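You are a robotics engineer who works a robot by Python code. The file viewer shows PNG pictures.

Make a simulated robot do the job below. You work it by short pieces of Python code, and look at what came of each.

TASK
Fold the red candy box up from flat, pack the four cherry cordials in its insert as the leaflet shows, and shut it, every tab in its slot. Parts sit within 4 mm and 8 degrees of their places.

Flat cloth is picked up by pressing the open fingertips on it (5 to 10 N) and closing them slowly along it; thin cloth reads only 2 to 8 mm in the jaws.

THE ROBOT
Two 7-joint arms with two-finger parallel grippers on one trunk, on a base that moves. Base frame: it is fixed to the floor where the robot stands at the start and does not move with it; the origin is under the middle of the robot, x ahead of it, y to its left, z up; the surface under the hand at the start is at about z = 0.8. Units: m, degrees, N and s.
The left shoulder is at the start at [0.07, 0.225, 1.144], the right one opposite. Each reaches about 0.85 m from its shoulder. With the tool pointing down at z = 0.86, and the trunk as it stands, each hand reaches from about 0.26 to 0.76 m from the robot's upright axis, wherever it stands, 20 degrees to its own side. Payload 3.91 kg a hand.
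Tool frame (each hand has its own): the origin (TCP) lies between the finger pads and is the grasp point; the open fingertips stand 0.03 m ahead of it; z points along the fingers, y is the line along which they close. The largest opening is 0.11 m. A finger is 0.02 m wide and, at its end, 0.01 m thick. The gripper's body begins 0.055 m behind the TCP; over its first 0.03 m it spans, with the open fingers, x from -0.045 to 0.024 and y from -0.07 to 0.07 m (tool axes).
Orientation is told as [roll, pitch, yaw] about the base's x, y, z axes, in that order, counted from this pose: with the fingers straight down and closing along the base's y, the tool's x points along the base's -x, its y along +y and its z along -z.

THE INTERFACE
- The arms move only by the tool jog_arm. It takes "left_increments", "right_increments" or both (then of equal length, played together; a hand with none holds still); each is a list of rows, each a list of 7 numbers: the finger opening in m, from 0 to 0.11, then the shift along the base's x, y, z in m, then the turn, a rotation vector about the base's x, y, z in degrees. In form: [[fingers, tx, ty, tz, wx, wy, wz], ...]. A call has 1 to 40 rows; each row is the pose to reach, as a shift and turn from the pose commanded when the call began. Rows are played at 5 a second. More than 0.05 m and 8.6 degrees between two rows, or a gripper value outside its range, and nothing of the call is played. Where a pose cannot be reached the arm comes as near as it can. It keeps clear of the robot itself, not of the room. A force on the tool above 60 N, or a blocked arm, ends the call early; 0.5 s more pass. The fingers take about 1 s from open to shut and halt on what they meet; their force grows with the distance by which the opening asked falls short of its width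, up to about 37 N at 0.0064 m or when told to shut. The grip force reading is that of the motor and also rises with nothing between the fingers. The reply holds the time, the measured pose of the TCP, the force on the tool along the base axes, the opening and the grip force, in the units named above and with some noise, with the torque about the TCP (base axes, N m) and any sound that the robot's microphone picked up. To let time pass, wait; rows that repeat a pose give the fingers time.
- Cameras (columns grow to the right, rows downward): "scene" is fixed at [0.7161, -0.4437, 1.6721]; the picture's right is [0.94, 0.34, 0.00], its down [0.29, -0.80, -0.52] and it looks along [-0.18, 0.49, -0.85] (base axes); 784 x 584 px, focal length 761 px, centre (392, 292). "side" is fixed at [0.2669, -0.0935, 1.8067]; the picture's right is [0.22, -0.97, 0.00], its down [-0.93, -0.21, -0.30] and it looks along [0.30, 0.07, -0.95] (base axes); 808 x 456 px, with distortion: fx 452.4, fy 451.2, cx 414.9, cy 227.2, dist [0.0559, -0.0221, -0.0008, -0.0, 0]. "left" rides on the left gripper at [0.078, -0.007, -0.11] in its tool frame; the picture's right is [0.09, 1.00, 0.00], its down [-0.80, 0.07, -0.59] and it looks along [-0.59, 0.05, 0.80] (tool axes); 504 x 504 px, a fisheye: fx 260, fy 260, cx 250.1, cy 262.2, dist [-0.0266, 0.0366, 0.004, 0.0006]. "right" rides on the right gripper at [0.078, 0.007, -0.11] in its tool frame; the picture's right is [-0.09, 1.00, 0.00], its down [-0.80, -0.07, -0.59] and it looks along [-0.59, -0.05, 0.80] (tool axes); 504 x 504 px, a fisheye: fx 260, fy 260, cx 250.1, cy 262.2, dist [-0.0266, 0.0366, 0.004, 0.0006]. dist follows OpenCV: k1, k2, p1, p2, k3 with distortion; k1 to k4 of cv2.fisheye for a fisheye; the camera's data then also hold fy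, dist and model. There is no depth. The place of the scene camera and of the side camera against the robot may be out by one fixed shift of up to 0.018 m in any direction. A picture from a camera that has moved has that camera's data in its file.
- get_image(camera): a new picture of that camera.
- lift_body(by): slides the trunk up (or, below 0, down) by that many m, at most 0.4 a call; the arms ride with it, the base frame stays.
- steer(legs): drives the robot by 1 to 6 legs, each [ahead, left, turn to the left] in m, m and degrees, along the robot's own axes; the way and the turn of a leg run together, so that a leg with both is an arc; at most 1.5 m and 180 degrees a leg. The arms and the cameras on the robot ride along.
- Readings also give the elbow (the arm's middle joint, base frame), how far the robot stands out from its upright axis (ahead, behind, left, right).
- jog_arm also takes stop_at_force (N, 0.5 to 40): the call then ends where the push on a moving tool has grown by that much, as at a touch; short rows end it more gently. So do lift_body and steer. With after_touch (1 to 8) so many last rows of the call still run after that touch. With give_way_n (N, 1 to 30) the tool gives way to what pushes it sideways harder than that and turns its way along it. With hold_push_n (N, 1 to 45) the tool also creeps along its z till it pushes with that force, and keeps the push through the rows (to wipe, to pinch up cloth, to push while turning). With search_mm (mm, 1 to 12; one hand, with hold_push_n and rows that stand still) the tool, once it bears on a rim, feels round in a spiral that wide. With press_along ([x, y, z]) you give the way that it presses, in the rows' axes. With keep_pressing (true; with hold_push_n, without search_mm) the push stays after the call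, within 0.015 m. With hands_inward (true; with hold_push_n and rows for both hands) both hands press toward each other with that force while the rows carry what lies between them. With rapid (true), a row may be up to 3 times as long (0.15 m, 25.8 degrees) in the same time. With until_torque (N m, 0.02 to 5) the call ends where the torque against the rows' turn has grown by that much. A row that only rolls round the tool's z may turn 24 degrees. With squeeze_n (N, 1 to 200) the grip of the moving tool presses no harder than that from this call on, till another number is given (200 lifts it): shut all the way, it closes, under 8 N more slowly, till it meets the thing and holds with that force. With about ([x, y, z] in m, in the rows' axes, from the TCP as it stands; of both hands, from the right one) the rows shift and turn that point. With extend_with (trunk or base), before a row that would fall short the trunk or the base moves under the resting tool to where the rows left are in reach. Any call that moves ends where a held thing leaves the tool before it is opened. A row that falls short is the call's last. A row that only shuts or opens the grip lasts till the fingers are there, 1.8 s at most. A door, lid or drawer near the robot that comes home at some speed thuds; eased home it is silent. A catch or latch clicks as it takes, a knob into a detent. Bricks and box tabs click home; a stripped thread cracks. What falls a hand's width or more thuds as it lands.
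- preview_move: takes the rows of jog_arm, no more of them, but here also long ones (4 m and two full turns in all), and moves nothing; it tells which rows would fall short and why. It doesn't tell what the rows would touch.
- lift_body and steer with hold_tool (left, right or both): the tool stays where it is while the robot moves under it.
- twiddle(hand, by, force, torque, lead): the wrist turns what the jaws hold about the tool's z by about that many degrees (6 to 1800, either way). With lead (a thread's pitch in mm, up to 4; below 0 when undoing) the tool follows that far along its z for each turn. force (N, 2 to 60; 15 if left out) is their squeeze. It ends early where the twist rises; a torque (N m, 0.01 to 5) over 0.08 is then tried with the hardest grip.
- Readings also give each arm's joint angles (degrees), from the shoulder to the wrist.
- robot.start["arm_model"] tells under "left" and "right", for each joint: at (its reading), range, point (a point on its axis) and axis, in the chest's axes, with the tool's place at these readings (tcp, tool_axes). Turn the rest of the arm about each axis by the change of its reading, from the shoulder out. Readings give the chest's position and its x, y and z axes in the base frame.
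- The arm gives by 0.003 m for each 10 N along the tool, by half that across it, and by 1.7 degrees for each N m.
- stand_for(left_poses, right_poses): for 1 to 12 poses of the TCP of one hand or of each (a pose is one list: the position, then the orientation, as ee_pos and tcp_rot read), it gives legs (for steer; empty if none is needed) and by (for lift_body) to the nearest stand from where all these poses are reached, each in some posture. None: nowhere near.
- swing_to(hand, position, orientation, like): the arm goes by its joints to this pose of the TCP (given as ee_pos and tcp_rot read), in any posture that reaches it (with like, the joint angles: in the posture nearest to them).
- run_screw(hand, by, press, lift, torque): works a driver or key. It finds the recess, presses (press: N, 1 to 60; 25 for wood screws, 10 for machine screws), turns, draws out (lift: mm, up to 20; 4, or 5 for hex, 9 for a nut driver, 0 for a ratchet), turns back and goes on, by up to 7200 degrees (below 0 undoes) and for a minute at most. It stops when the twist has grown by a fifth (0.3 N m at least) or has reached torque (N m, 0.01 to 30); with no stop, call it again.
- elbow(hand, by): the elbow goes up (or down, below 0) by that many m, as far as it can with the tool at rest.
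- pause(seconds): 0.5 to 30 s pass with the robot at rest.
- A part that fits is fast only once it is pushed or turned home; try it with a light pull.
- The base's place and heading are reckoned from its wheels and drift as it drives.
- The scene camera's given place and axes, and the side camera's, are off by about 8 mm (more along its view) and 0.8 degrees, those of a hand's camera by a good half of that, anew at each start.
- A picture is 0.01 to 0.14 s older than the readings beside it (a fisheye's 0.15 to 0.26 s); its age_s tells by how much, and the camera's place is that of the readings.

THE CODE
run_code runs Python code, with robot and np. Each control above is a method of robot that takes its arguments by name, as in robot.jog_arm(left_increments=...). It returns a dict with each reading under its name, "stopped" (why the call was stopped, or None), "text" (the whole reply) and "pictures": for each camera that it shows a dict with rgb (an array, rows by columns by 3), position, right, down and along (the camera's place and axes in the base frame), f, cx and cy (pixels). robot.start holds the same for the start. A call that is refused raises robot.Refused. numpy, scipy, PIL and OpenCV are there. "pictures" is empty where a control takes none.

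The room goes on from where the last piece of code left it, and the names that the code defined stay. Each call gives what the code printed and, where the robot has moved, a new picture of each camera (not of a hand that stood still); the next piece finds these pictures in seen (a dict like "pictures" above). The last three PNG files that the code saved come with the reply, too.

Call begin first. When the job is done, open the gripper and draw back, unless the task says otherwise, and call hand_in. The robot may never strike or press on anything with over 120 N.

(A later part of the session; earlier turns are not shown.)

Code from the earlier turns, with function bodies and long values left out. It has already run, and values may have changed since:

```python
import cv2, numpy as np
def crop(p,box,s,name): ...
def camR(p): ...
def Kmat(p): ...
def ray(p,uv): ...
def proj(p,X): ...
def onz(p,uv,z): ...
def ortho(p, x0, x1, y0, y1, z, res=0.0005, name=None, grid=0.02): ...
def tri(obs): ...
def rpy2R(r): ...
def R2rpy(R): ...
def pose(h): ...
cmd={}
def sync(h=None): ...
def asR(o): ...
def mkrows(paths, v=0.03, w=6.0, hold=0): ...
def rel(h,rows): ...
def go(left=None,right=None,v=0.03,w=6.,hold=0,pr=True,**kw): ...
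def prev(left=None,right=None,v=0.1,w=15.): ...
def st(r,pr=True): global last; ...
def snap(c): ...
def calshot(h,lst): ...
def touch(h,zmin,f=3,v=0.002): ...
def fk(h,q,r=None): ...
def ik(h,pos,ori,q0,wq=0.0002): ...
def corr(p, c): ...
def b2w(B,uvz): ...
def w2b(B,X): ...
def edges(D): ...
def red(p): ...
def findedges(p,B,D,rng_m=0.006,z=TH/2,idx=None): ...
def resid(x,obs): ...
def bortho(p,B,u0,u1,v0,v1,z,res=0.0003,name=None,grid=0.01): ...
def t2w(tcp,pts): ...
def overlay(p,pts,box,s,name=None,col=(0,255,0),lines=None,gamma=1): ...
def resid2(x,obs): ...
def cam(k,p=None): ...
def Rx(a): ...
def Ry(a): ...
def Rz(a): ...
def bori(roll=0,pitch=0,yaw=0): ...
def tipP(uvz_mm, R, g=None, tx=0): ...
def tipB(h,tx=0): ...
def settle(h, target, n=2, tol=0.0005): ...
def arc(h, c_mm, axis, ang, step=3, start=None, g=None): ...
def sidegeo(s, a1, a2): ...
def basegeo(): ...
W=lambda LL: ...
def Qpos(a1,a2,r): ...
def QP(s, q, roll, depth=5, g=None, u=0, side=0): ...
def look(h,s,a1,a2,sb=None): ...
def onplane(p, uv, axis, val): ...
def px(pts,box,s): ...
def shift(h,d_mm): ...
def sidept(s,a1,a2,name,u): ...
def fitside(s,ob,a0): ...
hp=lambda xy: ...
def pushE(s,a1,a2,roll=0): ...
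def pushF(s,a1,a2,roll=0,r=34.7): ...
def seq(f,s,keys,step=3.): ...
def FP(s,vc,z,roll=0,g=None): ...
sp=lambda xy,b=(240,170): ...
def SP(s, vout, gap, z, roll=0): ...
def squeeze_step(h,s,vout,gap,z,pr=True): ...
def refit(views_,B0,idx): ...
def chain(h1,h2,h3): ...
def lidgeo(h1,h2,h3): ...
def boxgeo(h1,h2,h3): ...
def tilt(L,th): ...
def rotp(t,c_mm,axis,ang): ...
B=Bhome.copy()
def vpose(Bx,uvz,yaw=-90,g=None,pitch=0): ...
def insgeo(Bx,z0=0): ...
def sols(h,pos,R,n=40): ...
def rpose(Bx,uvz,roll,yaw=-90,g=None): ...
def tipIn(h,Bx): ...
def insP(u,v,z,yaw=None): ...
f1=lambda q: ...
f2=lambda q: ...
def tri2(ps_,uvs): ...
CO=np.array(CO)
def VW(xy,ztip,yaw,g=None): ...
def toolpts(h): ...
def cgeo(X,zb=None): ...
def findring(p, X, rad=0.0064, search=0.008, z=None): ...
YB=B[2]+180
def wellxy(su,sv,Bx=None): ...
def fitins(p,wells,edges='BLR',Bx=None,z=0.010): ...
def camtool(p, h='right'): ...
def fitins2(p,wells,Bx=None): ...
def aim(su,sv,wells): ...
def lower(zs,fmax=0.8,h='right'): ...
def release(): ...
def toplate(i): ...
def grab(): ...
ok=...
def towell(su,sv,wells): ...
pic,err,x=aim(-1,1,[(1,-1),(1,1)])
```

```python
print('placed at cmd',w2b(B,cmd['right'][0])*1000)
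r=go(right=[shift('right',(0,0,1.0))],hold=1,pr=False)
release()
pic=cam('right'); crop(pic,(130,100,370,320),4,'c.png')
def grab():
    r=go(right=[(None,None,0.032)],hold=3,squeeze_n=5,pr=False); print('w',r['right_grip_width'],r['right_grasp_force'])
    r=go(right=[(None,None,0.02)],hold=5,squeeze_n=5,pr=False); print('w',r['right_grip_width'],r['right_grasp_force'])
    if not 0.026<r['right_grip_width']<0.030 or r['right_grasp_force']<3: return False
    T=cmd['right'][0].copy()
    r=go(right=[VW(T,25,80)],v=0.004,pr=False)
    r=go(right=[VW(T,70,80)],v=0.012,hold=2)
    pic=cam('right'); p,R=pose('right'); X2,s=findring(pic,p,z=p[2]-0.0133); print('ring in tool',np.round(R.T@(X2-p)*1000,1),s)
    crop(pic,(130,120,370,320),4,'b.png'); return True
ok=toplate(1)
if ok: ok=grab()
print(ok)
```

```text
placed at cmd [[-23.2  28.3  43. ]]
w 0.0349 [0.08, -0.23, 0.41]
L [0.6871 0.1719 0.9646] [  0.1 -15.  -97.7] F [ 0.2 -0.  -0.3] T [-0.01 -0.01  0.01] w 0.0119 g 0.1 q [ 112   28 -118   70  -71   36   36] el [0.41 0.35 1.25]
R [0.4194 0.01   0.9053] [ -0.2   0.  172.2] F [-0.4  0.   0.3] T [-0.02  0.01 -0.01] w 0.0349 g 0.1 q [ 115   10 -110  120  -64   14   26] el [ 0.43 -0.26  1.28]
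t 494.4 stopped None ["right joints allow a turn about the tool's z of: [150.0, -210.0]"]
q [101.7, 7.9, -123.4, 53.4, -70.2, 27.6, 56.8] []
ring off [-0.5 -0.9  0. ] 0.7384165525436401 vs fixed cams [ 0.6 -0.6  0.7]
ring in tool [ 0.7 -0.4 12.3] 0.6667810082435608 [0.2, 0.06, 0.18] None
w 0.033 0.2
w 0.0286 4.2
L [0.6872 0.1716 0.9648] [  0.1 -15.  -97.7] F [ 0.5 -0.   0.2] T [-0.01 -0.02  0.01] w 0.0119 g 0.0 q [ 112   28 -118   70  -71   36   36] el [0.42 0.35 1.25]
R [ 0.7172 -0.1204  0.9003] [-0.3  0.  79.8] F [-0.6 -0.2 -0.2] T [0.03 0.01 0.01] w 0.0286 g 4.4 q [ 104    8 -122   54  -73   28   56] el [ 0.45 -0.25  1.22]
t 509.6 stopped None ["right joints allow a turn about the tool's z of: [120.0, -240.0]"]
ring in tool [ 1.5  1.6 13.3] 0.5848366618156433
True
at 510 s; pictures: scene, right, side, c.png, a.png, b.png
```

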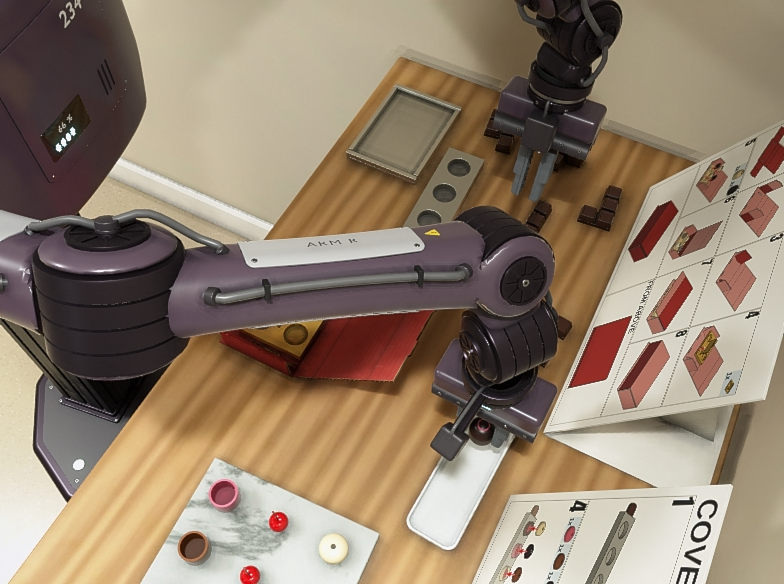

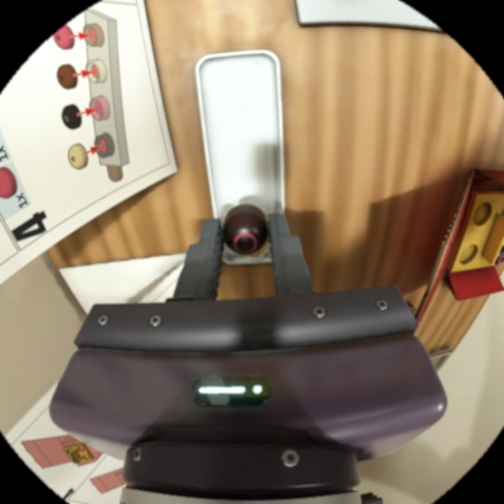

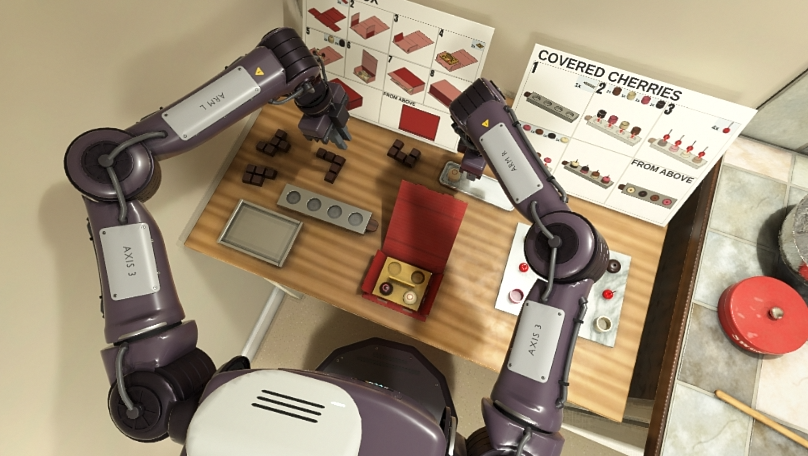

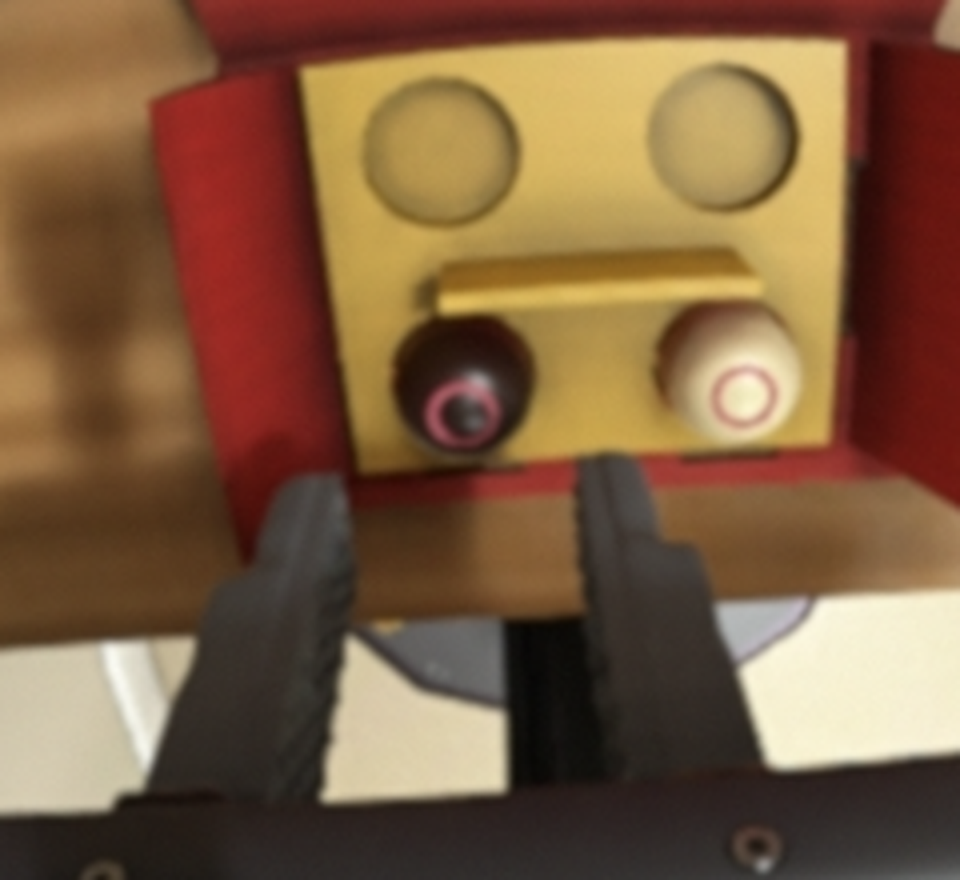

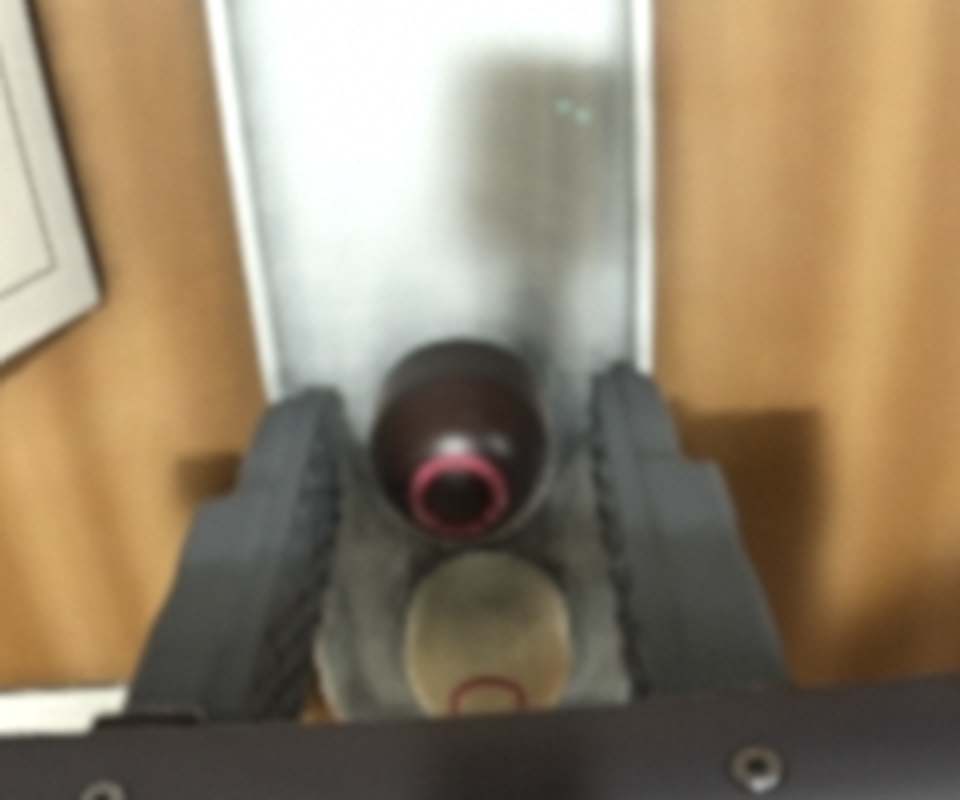

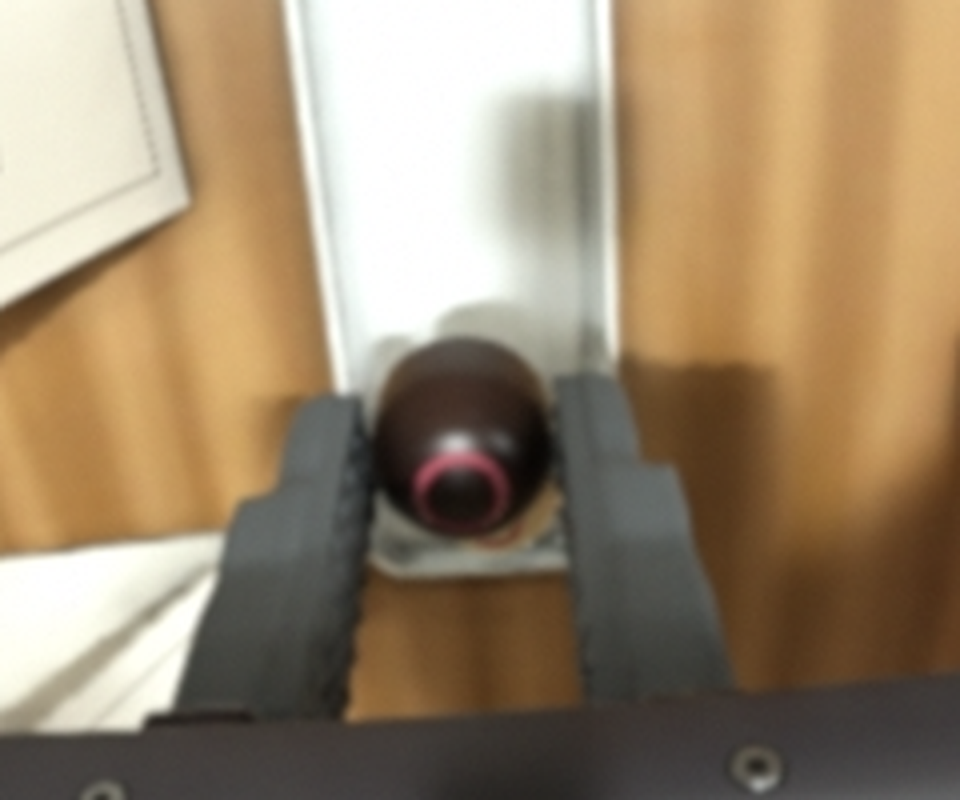

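```python
pic,err,x=towell(1,-1,[(1,1)])
```

```text
q [113.1, 19.9, -117.6, 118.8, -62.9, 10.0, 13.7] 0.0286 []
fit [ 1.9  1.8 11.8  0.2] 0.221 tip [ 26.1 -26.9  24.8] err [0.6 1. ] tip over rim 13.0
at 518 s; pictures: scene, right, side, a.png, b.png
```

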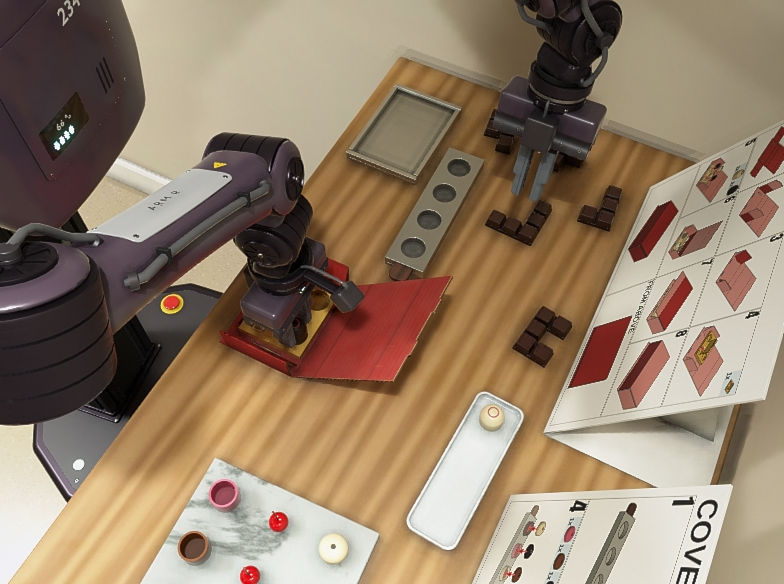

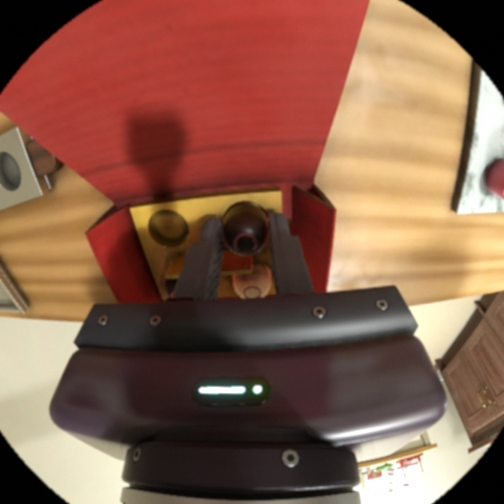

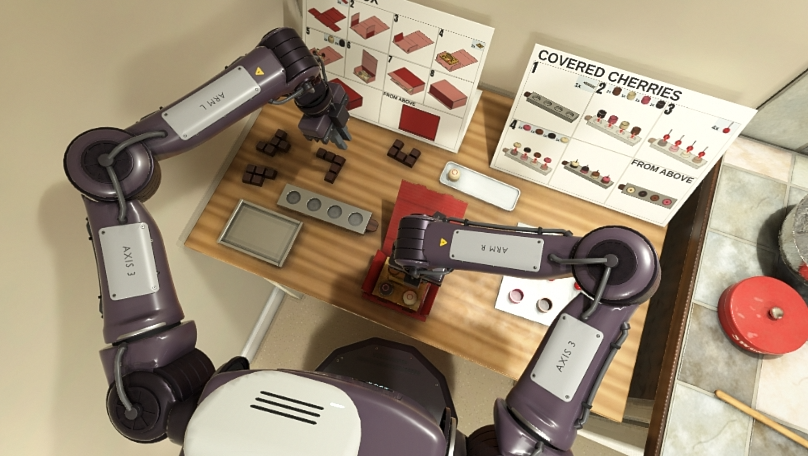

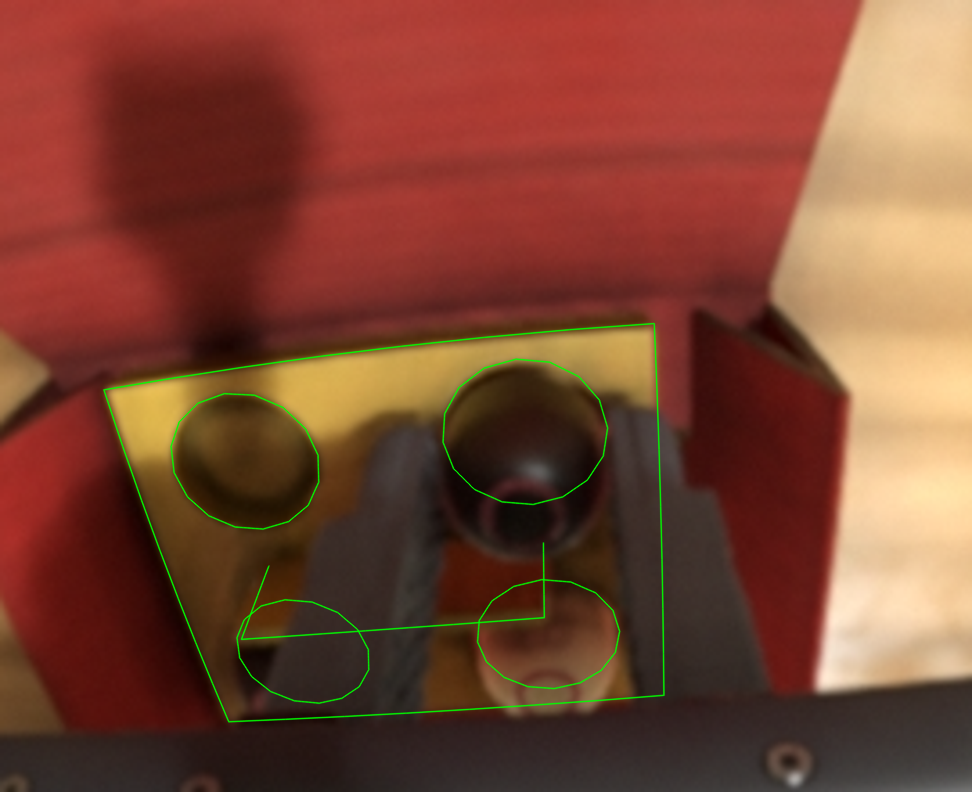

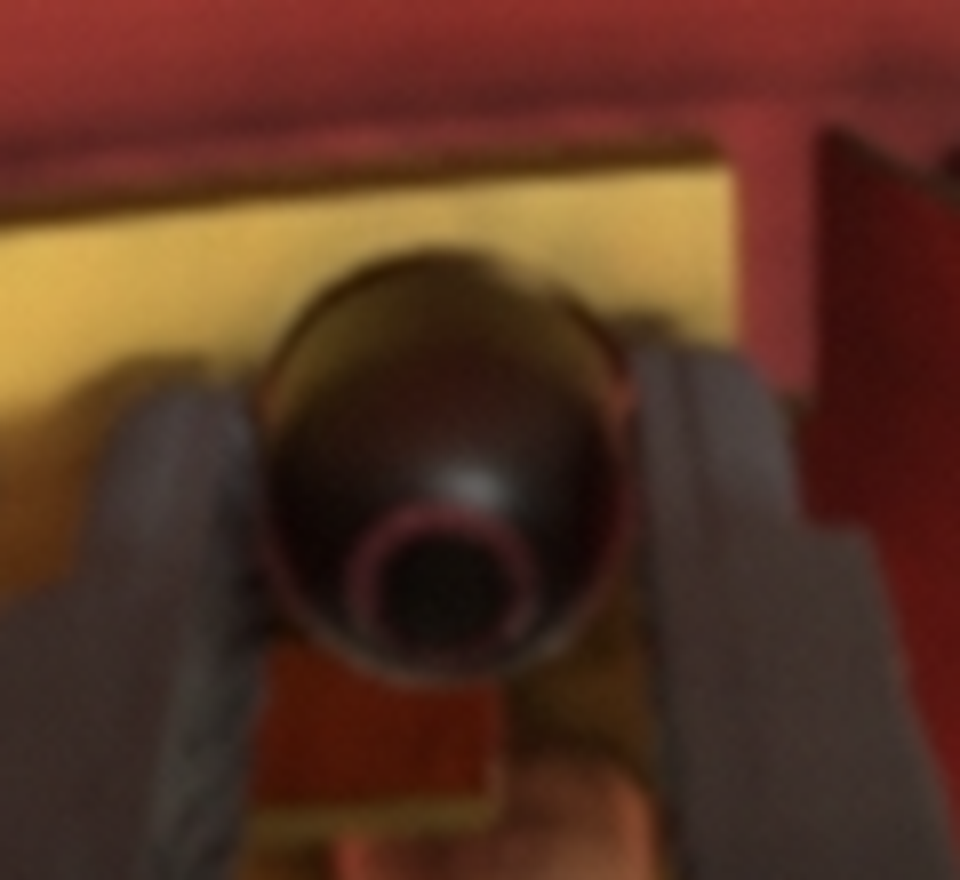

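```python
z=lower([22,20.5,19,17.5,16,15,14.3,13.6,13,12.3])
pic,err,x=aim(1,-1,[(1,1)])
crop(pic,(190,170,310,280),8,'b.png')
if z is not None and z<=15 and tipB('right')[2]<16.3:
    release(); pic=cam('right'); crop(pic,(130,130,370,330),4,'c.png')
```

```text
22 [ 25.4 -25.8  22.7] [-0.36, 0.08, 0.39] [0.01, -0.01, 0.01] 0.0286
20.5 [ 25.8 -25.7  20.2] [-0.36, -0.07, -0.55] [0.01, 0.02, 0.01] 0.0286
19 [ 26.7 -25.5  20.4] [-0.08, -0.18, -0.09] [-0.02, 0.01, -0.04] 0.0286
17.5 [ 26.7 -26.4  18.5] [-0.35, -0.33, -0.24] [-0.01, 0.01, -0.01] 0.0286
16 [ 27.1 -26.5  16.4] [0.09, -0.53, -0.21] [0.01, 0.0, 0.02] 0.0286
15 [ 27.2 -24.9  16.4] [-0.03, -0.26, -0.04] [0.03, 0.03, -0.01] 0.0286
14.3 [ 25.9 -26.4  15. ] [-0.37, -0.06, -0.26] [0.0, -0.03, -0.01] 0.0286
13.6 [ 25.9 -26.4  14.9] [-0.32, -0.55, -0.52] [0.0, 0.0, -0.01] 0.0286
13 [ 27.  -25.7  14.4] [-0.12, 0.34, 0.16] [0.01, 0.0, 0.02] 0.0286
12.3 [ 26.9 -25.7  14.3] [-0.22, -0.55, 4.5] [-0.07, 0.01, -0.01] 0.0286
fit [ 2.4  1.7 13.4  0.3] 0.223 tip [ 26.9 -25.7  14.3] err [ 0.3 -0.3] tip over rim 0.9
w 0.0356 [-0.14, 0.06, 0.08]
L [0.687  0.1716 0.9648] [  0.1 -15.  -97.7] F [-0.3 -0.2  0.2] T [-0.01 -0.01 -0.01] w 0.0119 g 0.0 q [ 112   28 -118   70  -71   36   36] el [0.42 0.35 1.25]
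R [ 0.4614 -0.05    0.9023] [  0.   -0.2 172.3] F [ 0.  -0.3  0.4] T [-0.01  0.02  0.02] w 0.0356 g 0.0 q [ 115   21 -114  120  -66   14   14] el [ 0.42 -0.31  1.28]
t 529.8 stopped None ["right joints allow a turn about the tool's z of: [160.0, -200.0]"]
at 530 s; pictures: scene, right, side, a.png, b.png, c.png
```

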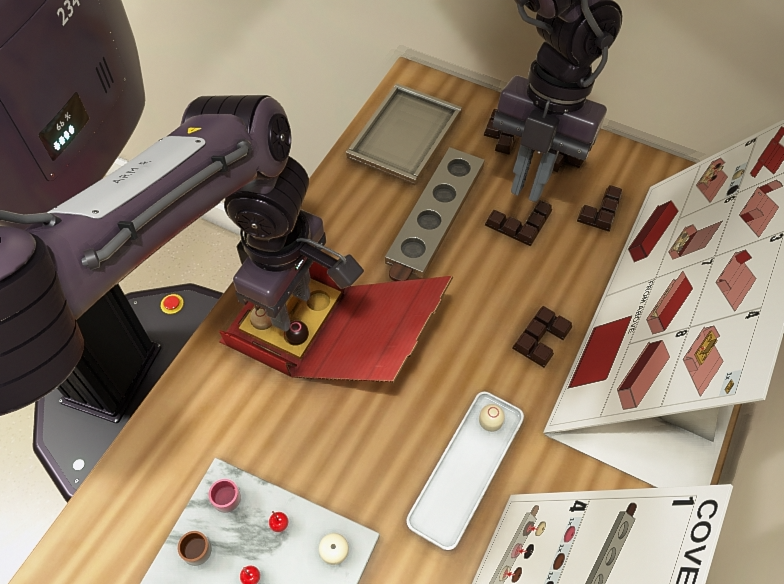

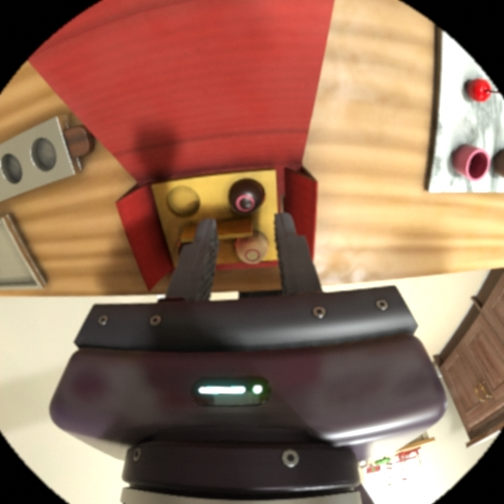

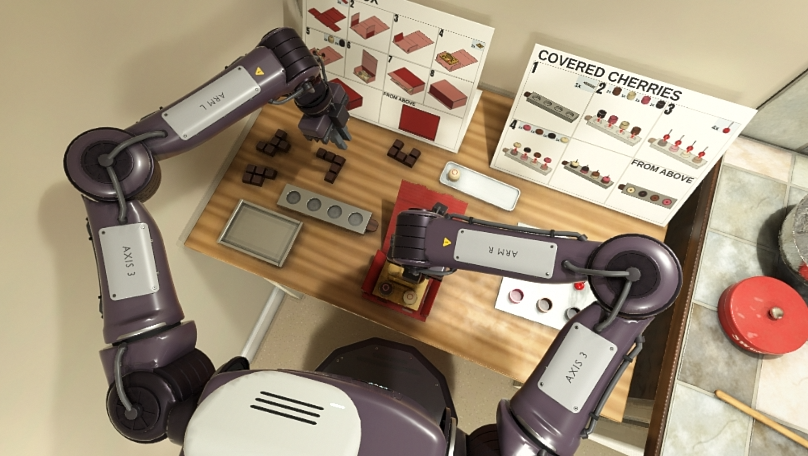

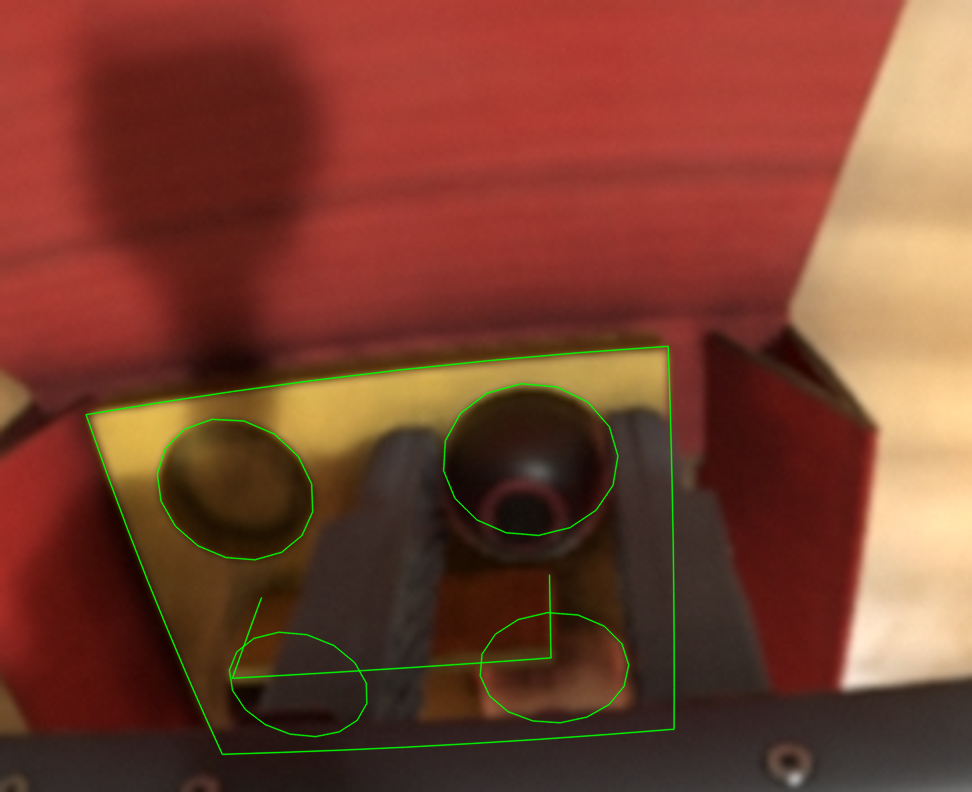

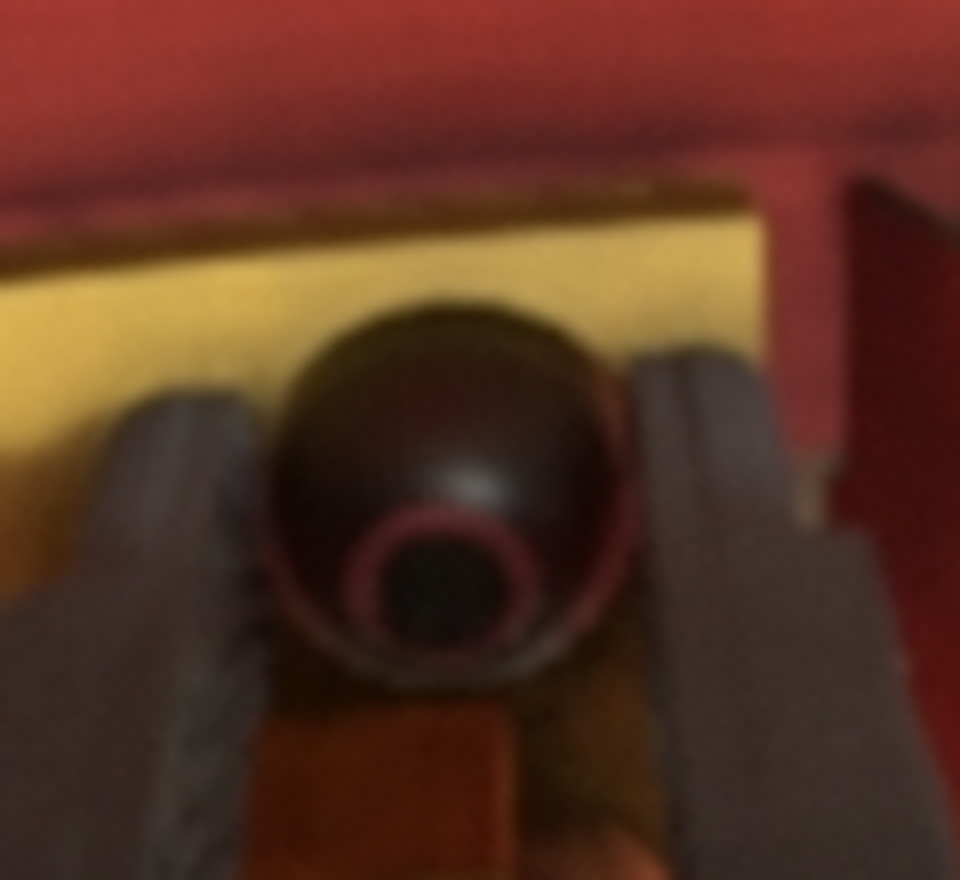

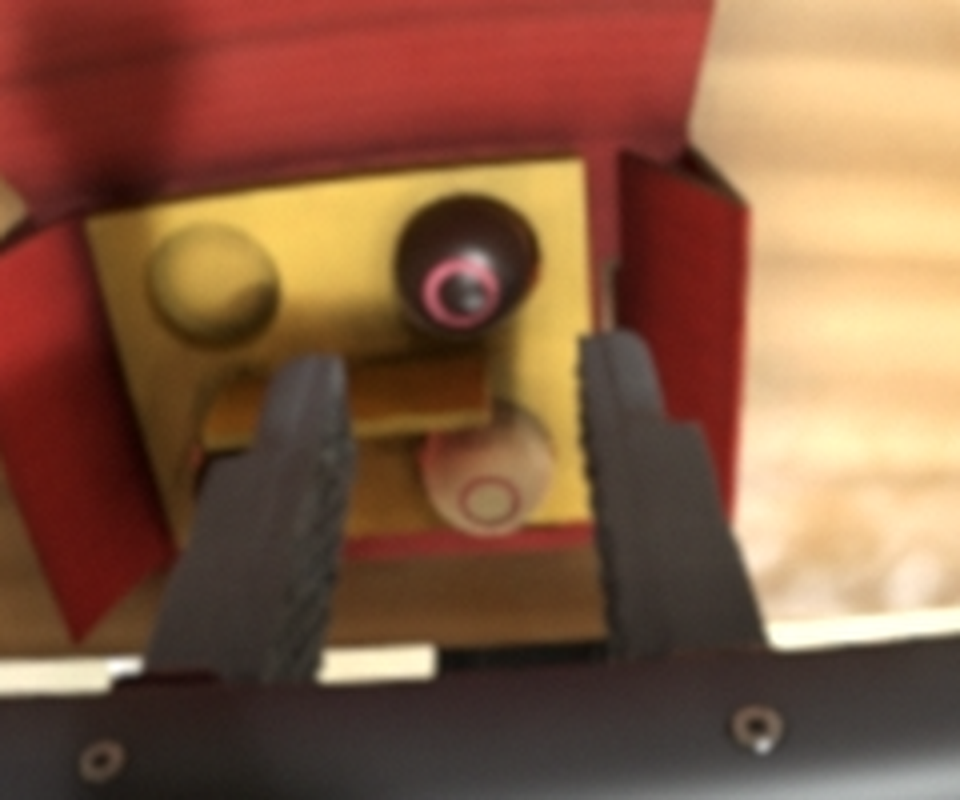

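```python
ok=toplate(0)
if ok: ok=grab()
print(ok)
```

```text
q [98.0, -0.1, -121.3, 42.7, -73.4, 27.8, 54.7] []
ring off [-2.  -1.6  0. ] 0.7777338027954102 vs fixed cams [ 0.8 -0.4 -0.6]
ring in tool [-1.  -0.7 11.9] 0.7123472094535828 [-0.48, 0.05, -0.04] None
w 0.0314 0.1
w 0.0279 4.3
L [0.6872 0.1719 0.9647] [  0.1 -15.  -97.7] F [-0.3  0.3 -0.4] T [ 0.   -0.01  0.  ] w 0.0119 g 0.1 q [ 111   28 -118   70  -70   35   36] el [0.42 0.35 1.26]
R [ 0.7207 -0.0787  0.9004] [ 0.  -0.1 79.9] F [-0.3 -0.2 -0. ] T [0.03 0.03 0.01] w 0.0279 g 4.2 q [ 100    1 -120   45  -76   28   55] el [ 0.46 -0.21  1.21]
t 544.5 stopped None ["right joints allow a turn about the tool's z of: [120.0, -250.0]"]
ring in tool [-0.3  0.3 13.3] 0.5979812145233154
True
at 545 s; pictures: scene, right, side, a.png, b.png
```

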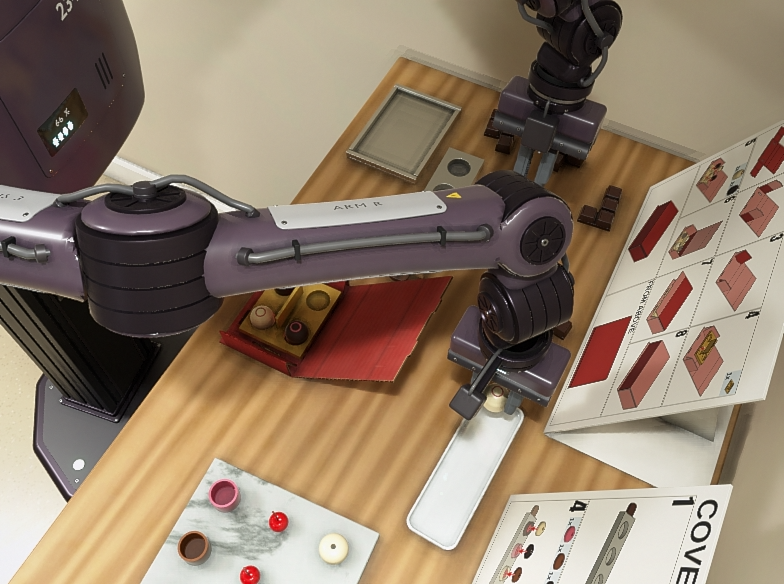

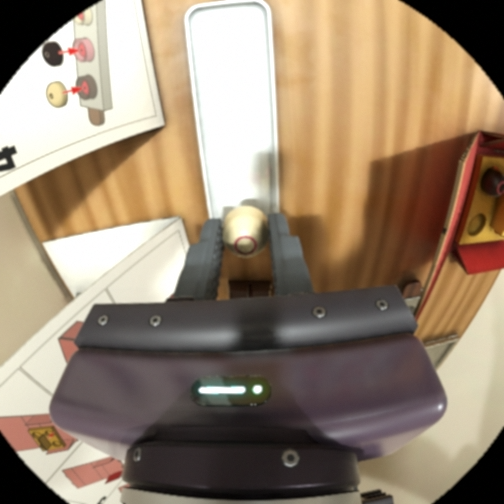

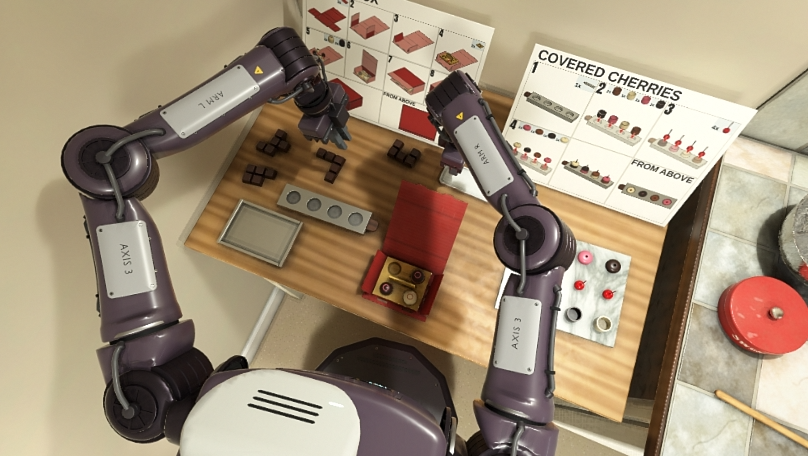

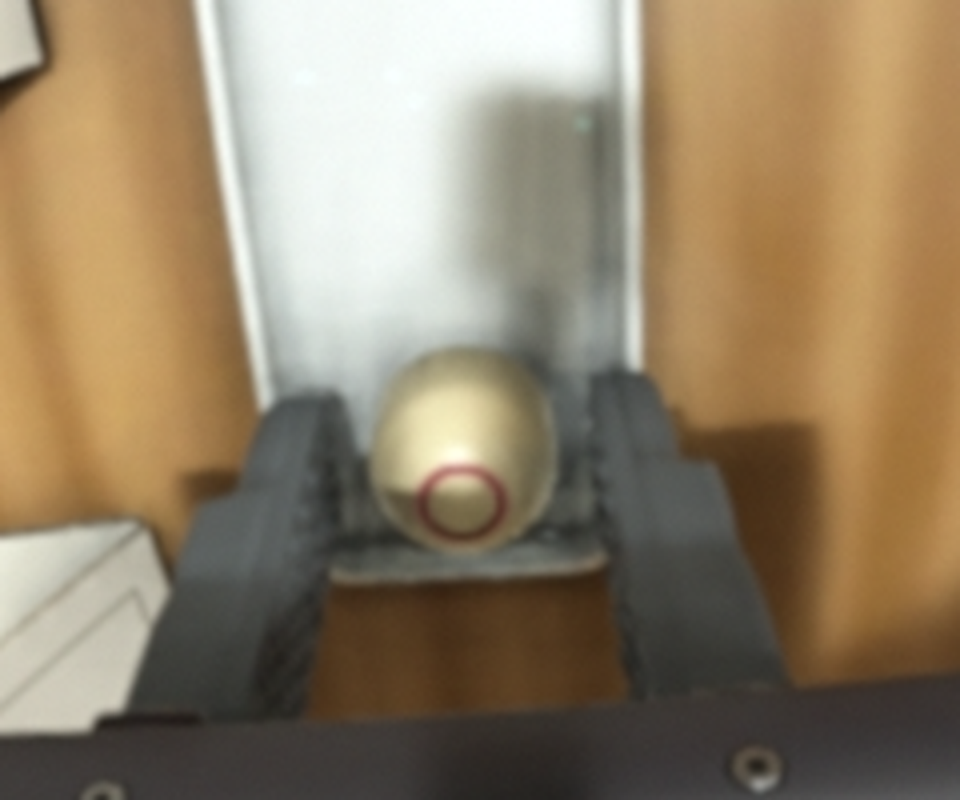

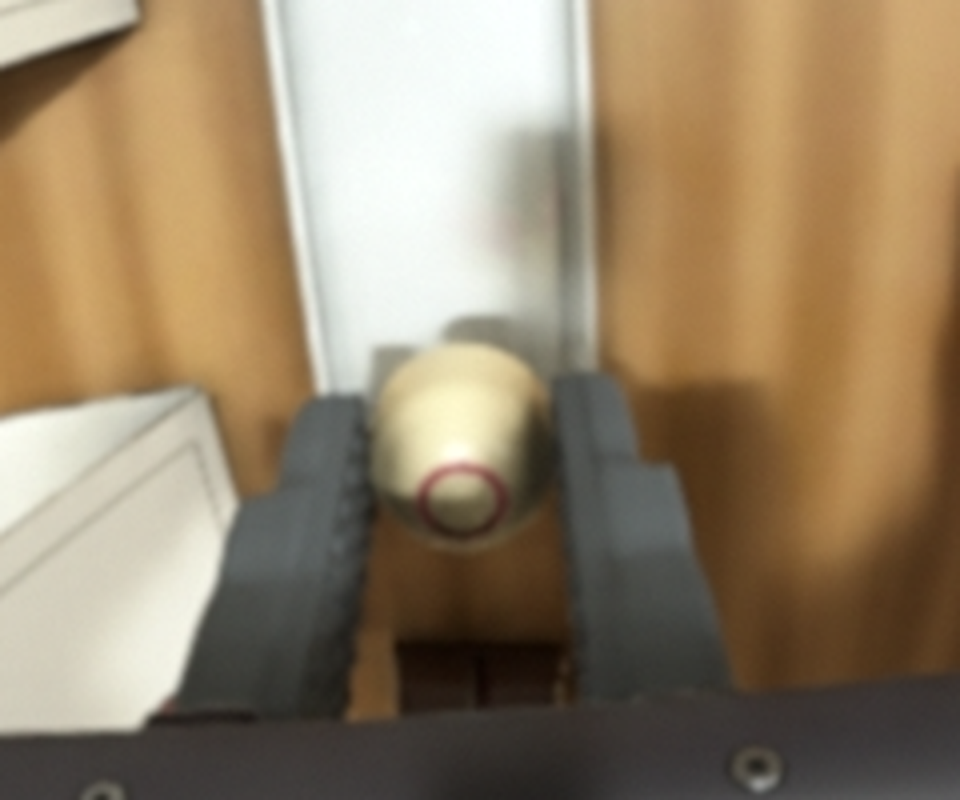

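```python
pic,err,x=towell(1,1,[(1,1)])
```

```text
q [107.8, 10.6, -113.3, 109.6, -65.4, 9.9, 15.3] 0.0279 []
fit [ 3.3  2.3 17.  -0.4] 0.177 tip [27.3 29.4 25.4] err [1.  0.5] tip over rim 8.4
at 554 s; pictures: scene, right, side, a.png, b.png
```

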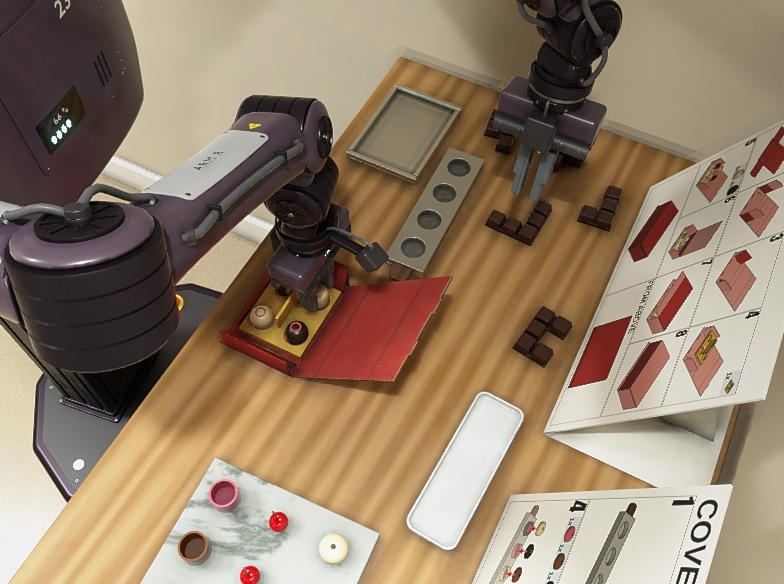

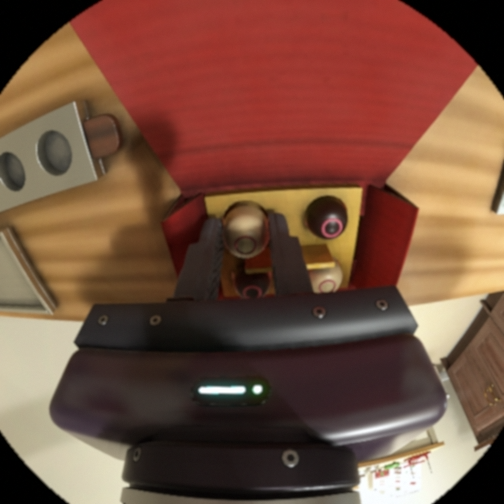

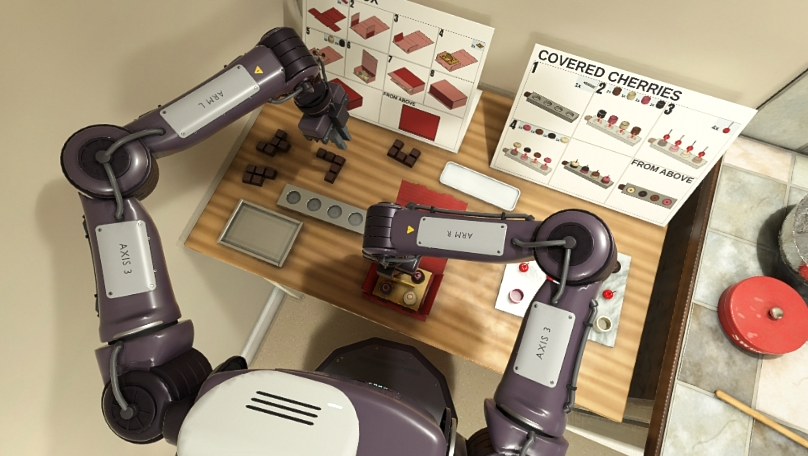

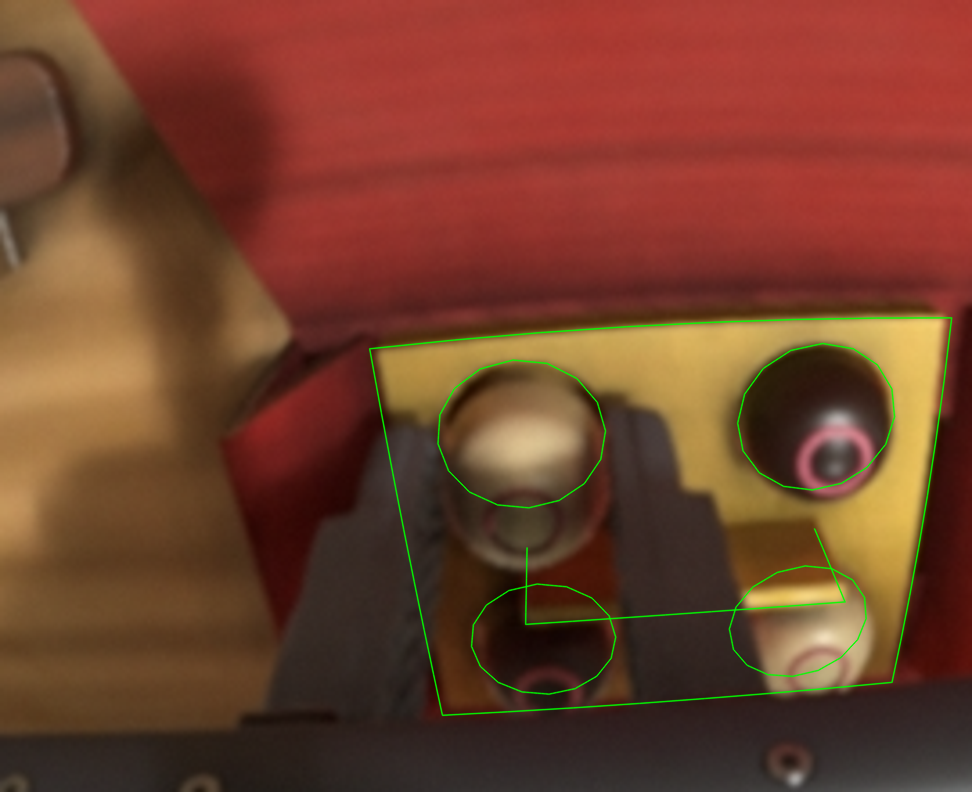

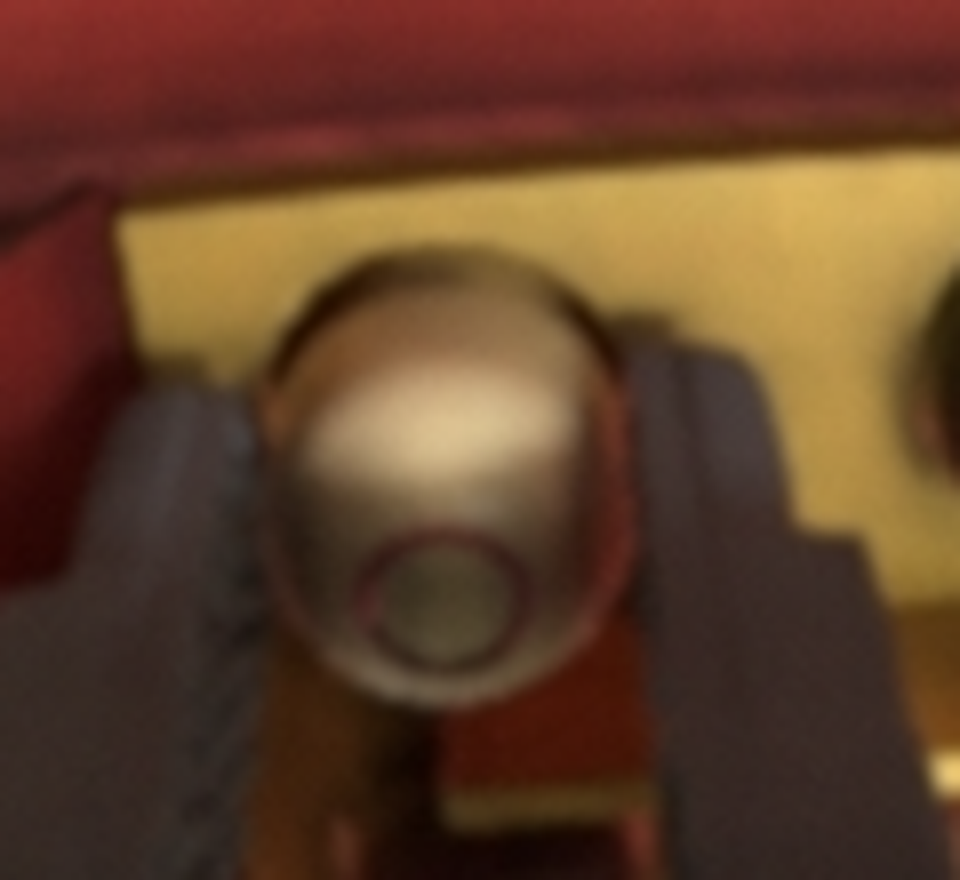

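```python
r=go(right=[shift('right',(0.5,0,0))],hold=1,pr=False)
z=lower([22,20.5,19,17.5,16,15,14.3,13.6,13,12.3,11.6,11])
pic=cam('right'); crop(pic,(190,170,310,280),8,'b.png')
if z is not None and z<=15 and tipB('right')[2]<16.3:
    r=go(right=[shift('right',(0,0,0.5))],hold=1,pr=False)
    release(); pic=cam('right'); crop(pic,(130,130,370,330),4,'c.png')
```

```text
22 [26.1 29.  23.4] [0.0, 0.44, -0.42] [0.0, 0.02, 0.0] 0.0279
20.5 [27.4 29.8 20.4] [-0.12, -0.17, -0.84] [-0.01, 0.04, 0.03] 0.0279
19 [26.9 29.7 19. ] [0.01, 0.43, 0.05] [-0.01, -0.02, 0.03] 0.0279
17.5 [27.9 29.6 18.1] [-0.46, 0.22, -0.1] [0.01, -0.01, 0.01] 0.0279
16 [27.9 30.1 16.1] [-0.57, 0.19, -0.03] [0.0, 0.0, -0.03] 0.0279
15 [26.7 29.2 14.5] [0.06, 0.09, -0.35] [0.02, -0.02, -0.02] 0.0279
14.3 [26.8 29.3 14.5] [0.04, -0.18, -0.34] [-0.01, 0.02, 0.0] 0.0279
13.6 [27.  29.1 14.2] [-0.26, 0.29, 0.74] [0.0, 0.0, 0.02] 0.0279
13 [27.1 29.  14.2] [-0.32, -0.61, 1.51] [-0.07, 0.04, 0.01] 0.0279
w 0.0361 [-0.03, -0.03, 0.49]
L [0.687  0.1719 0.9647] [  0.1 -15.  -97.7] F [-0.4  0.1  0.1] T [-0.03  0.01 -0.01] w 0.0119 g 0.0 q [ 111   28 -118   70  -70   35   36] el [0.42 0.35 1.26]
R [0.4704 0.0062 0.9046] [  0.3  -0.3 172.2] F [ 0.4 -0.6  0.2] T [-0.01  0.03 -0.01] w 0.0353 g 0.0 q [ 111   11 -110  110  -68   14   16] el [ 0.44 -0.26  1.27]
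t 566.5 stopped None ["right joints allow a turn about the tool's z of: [160.0, -210.0]"]
at 567 s; pictures: scene, right, side, b.png, c.png
```

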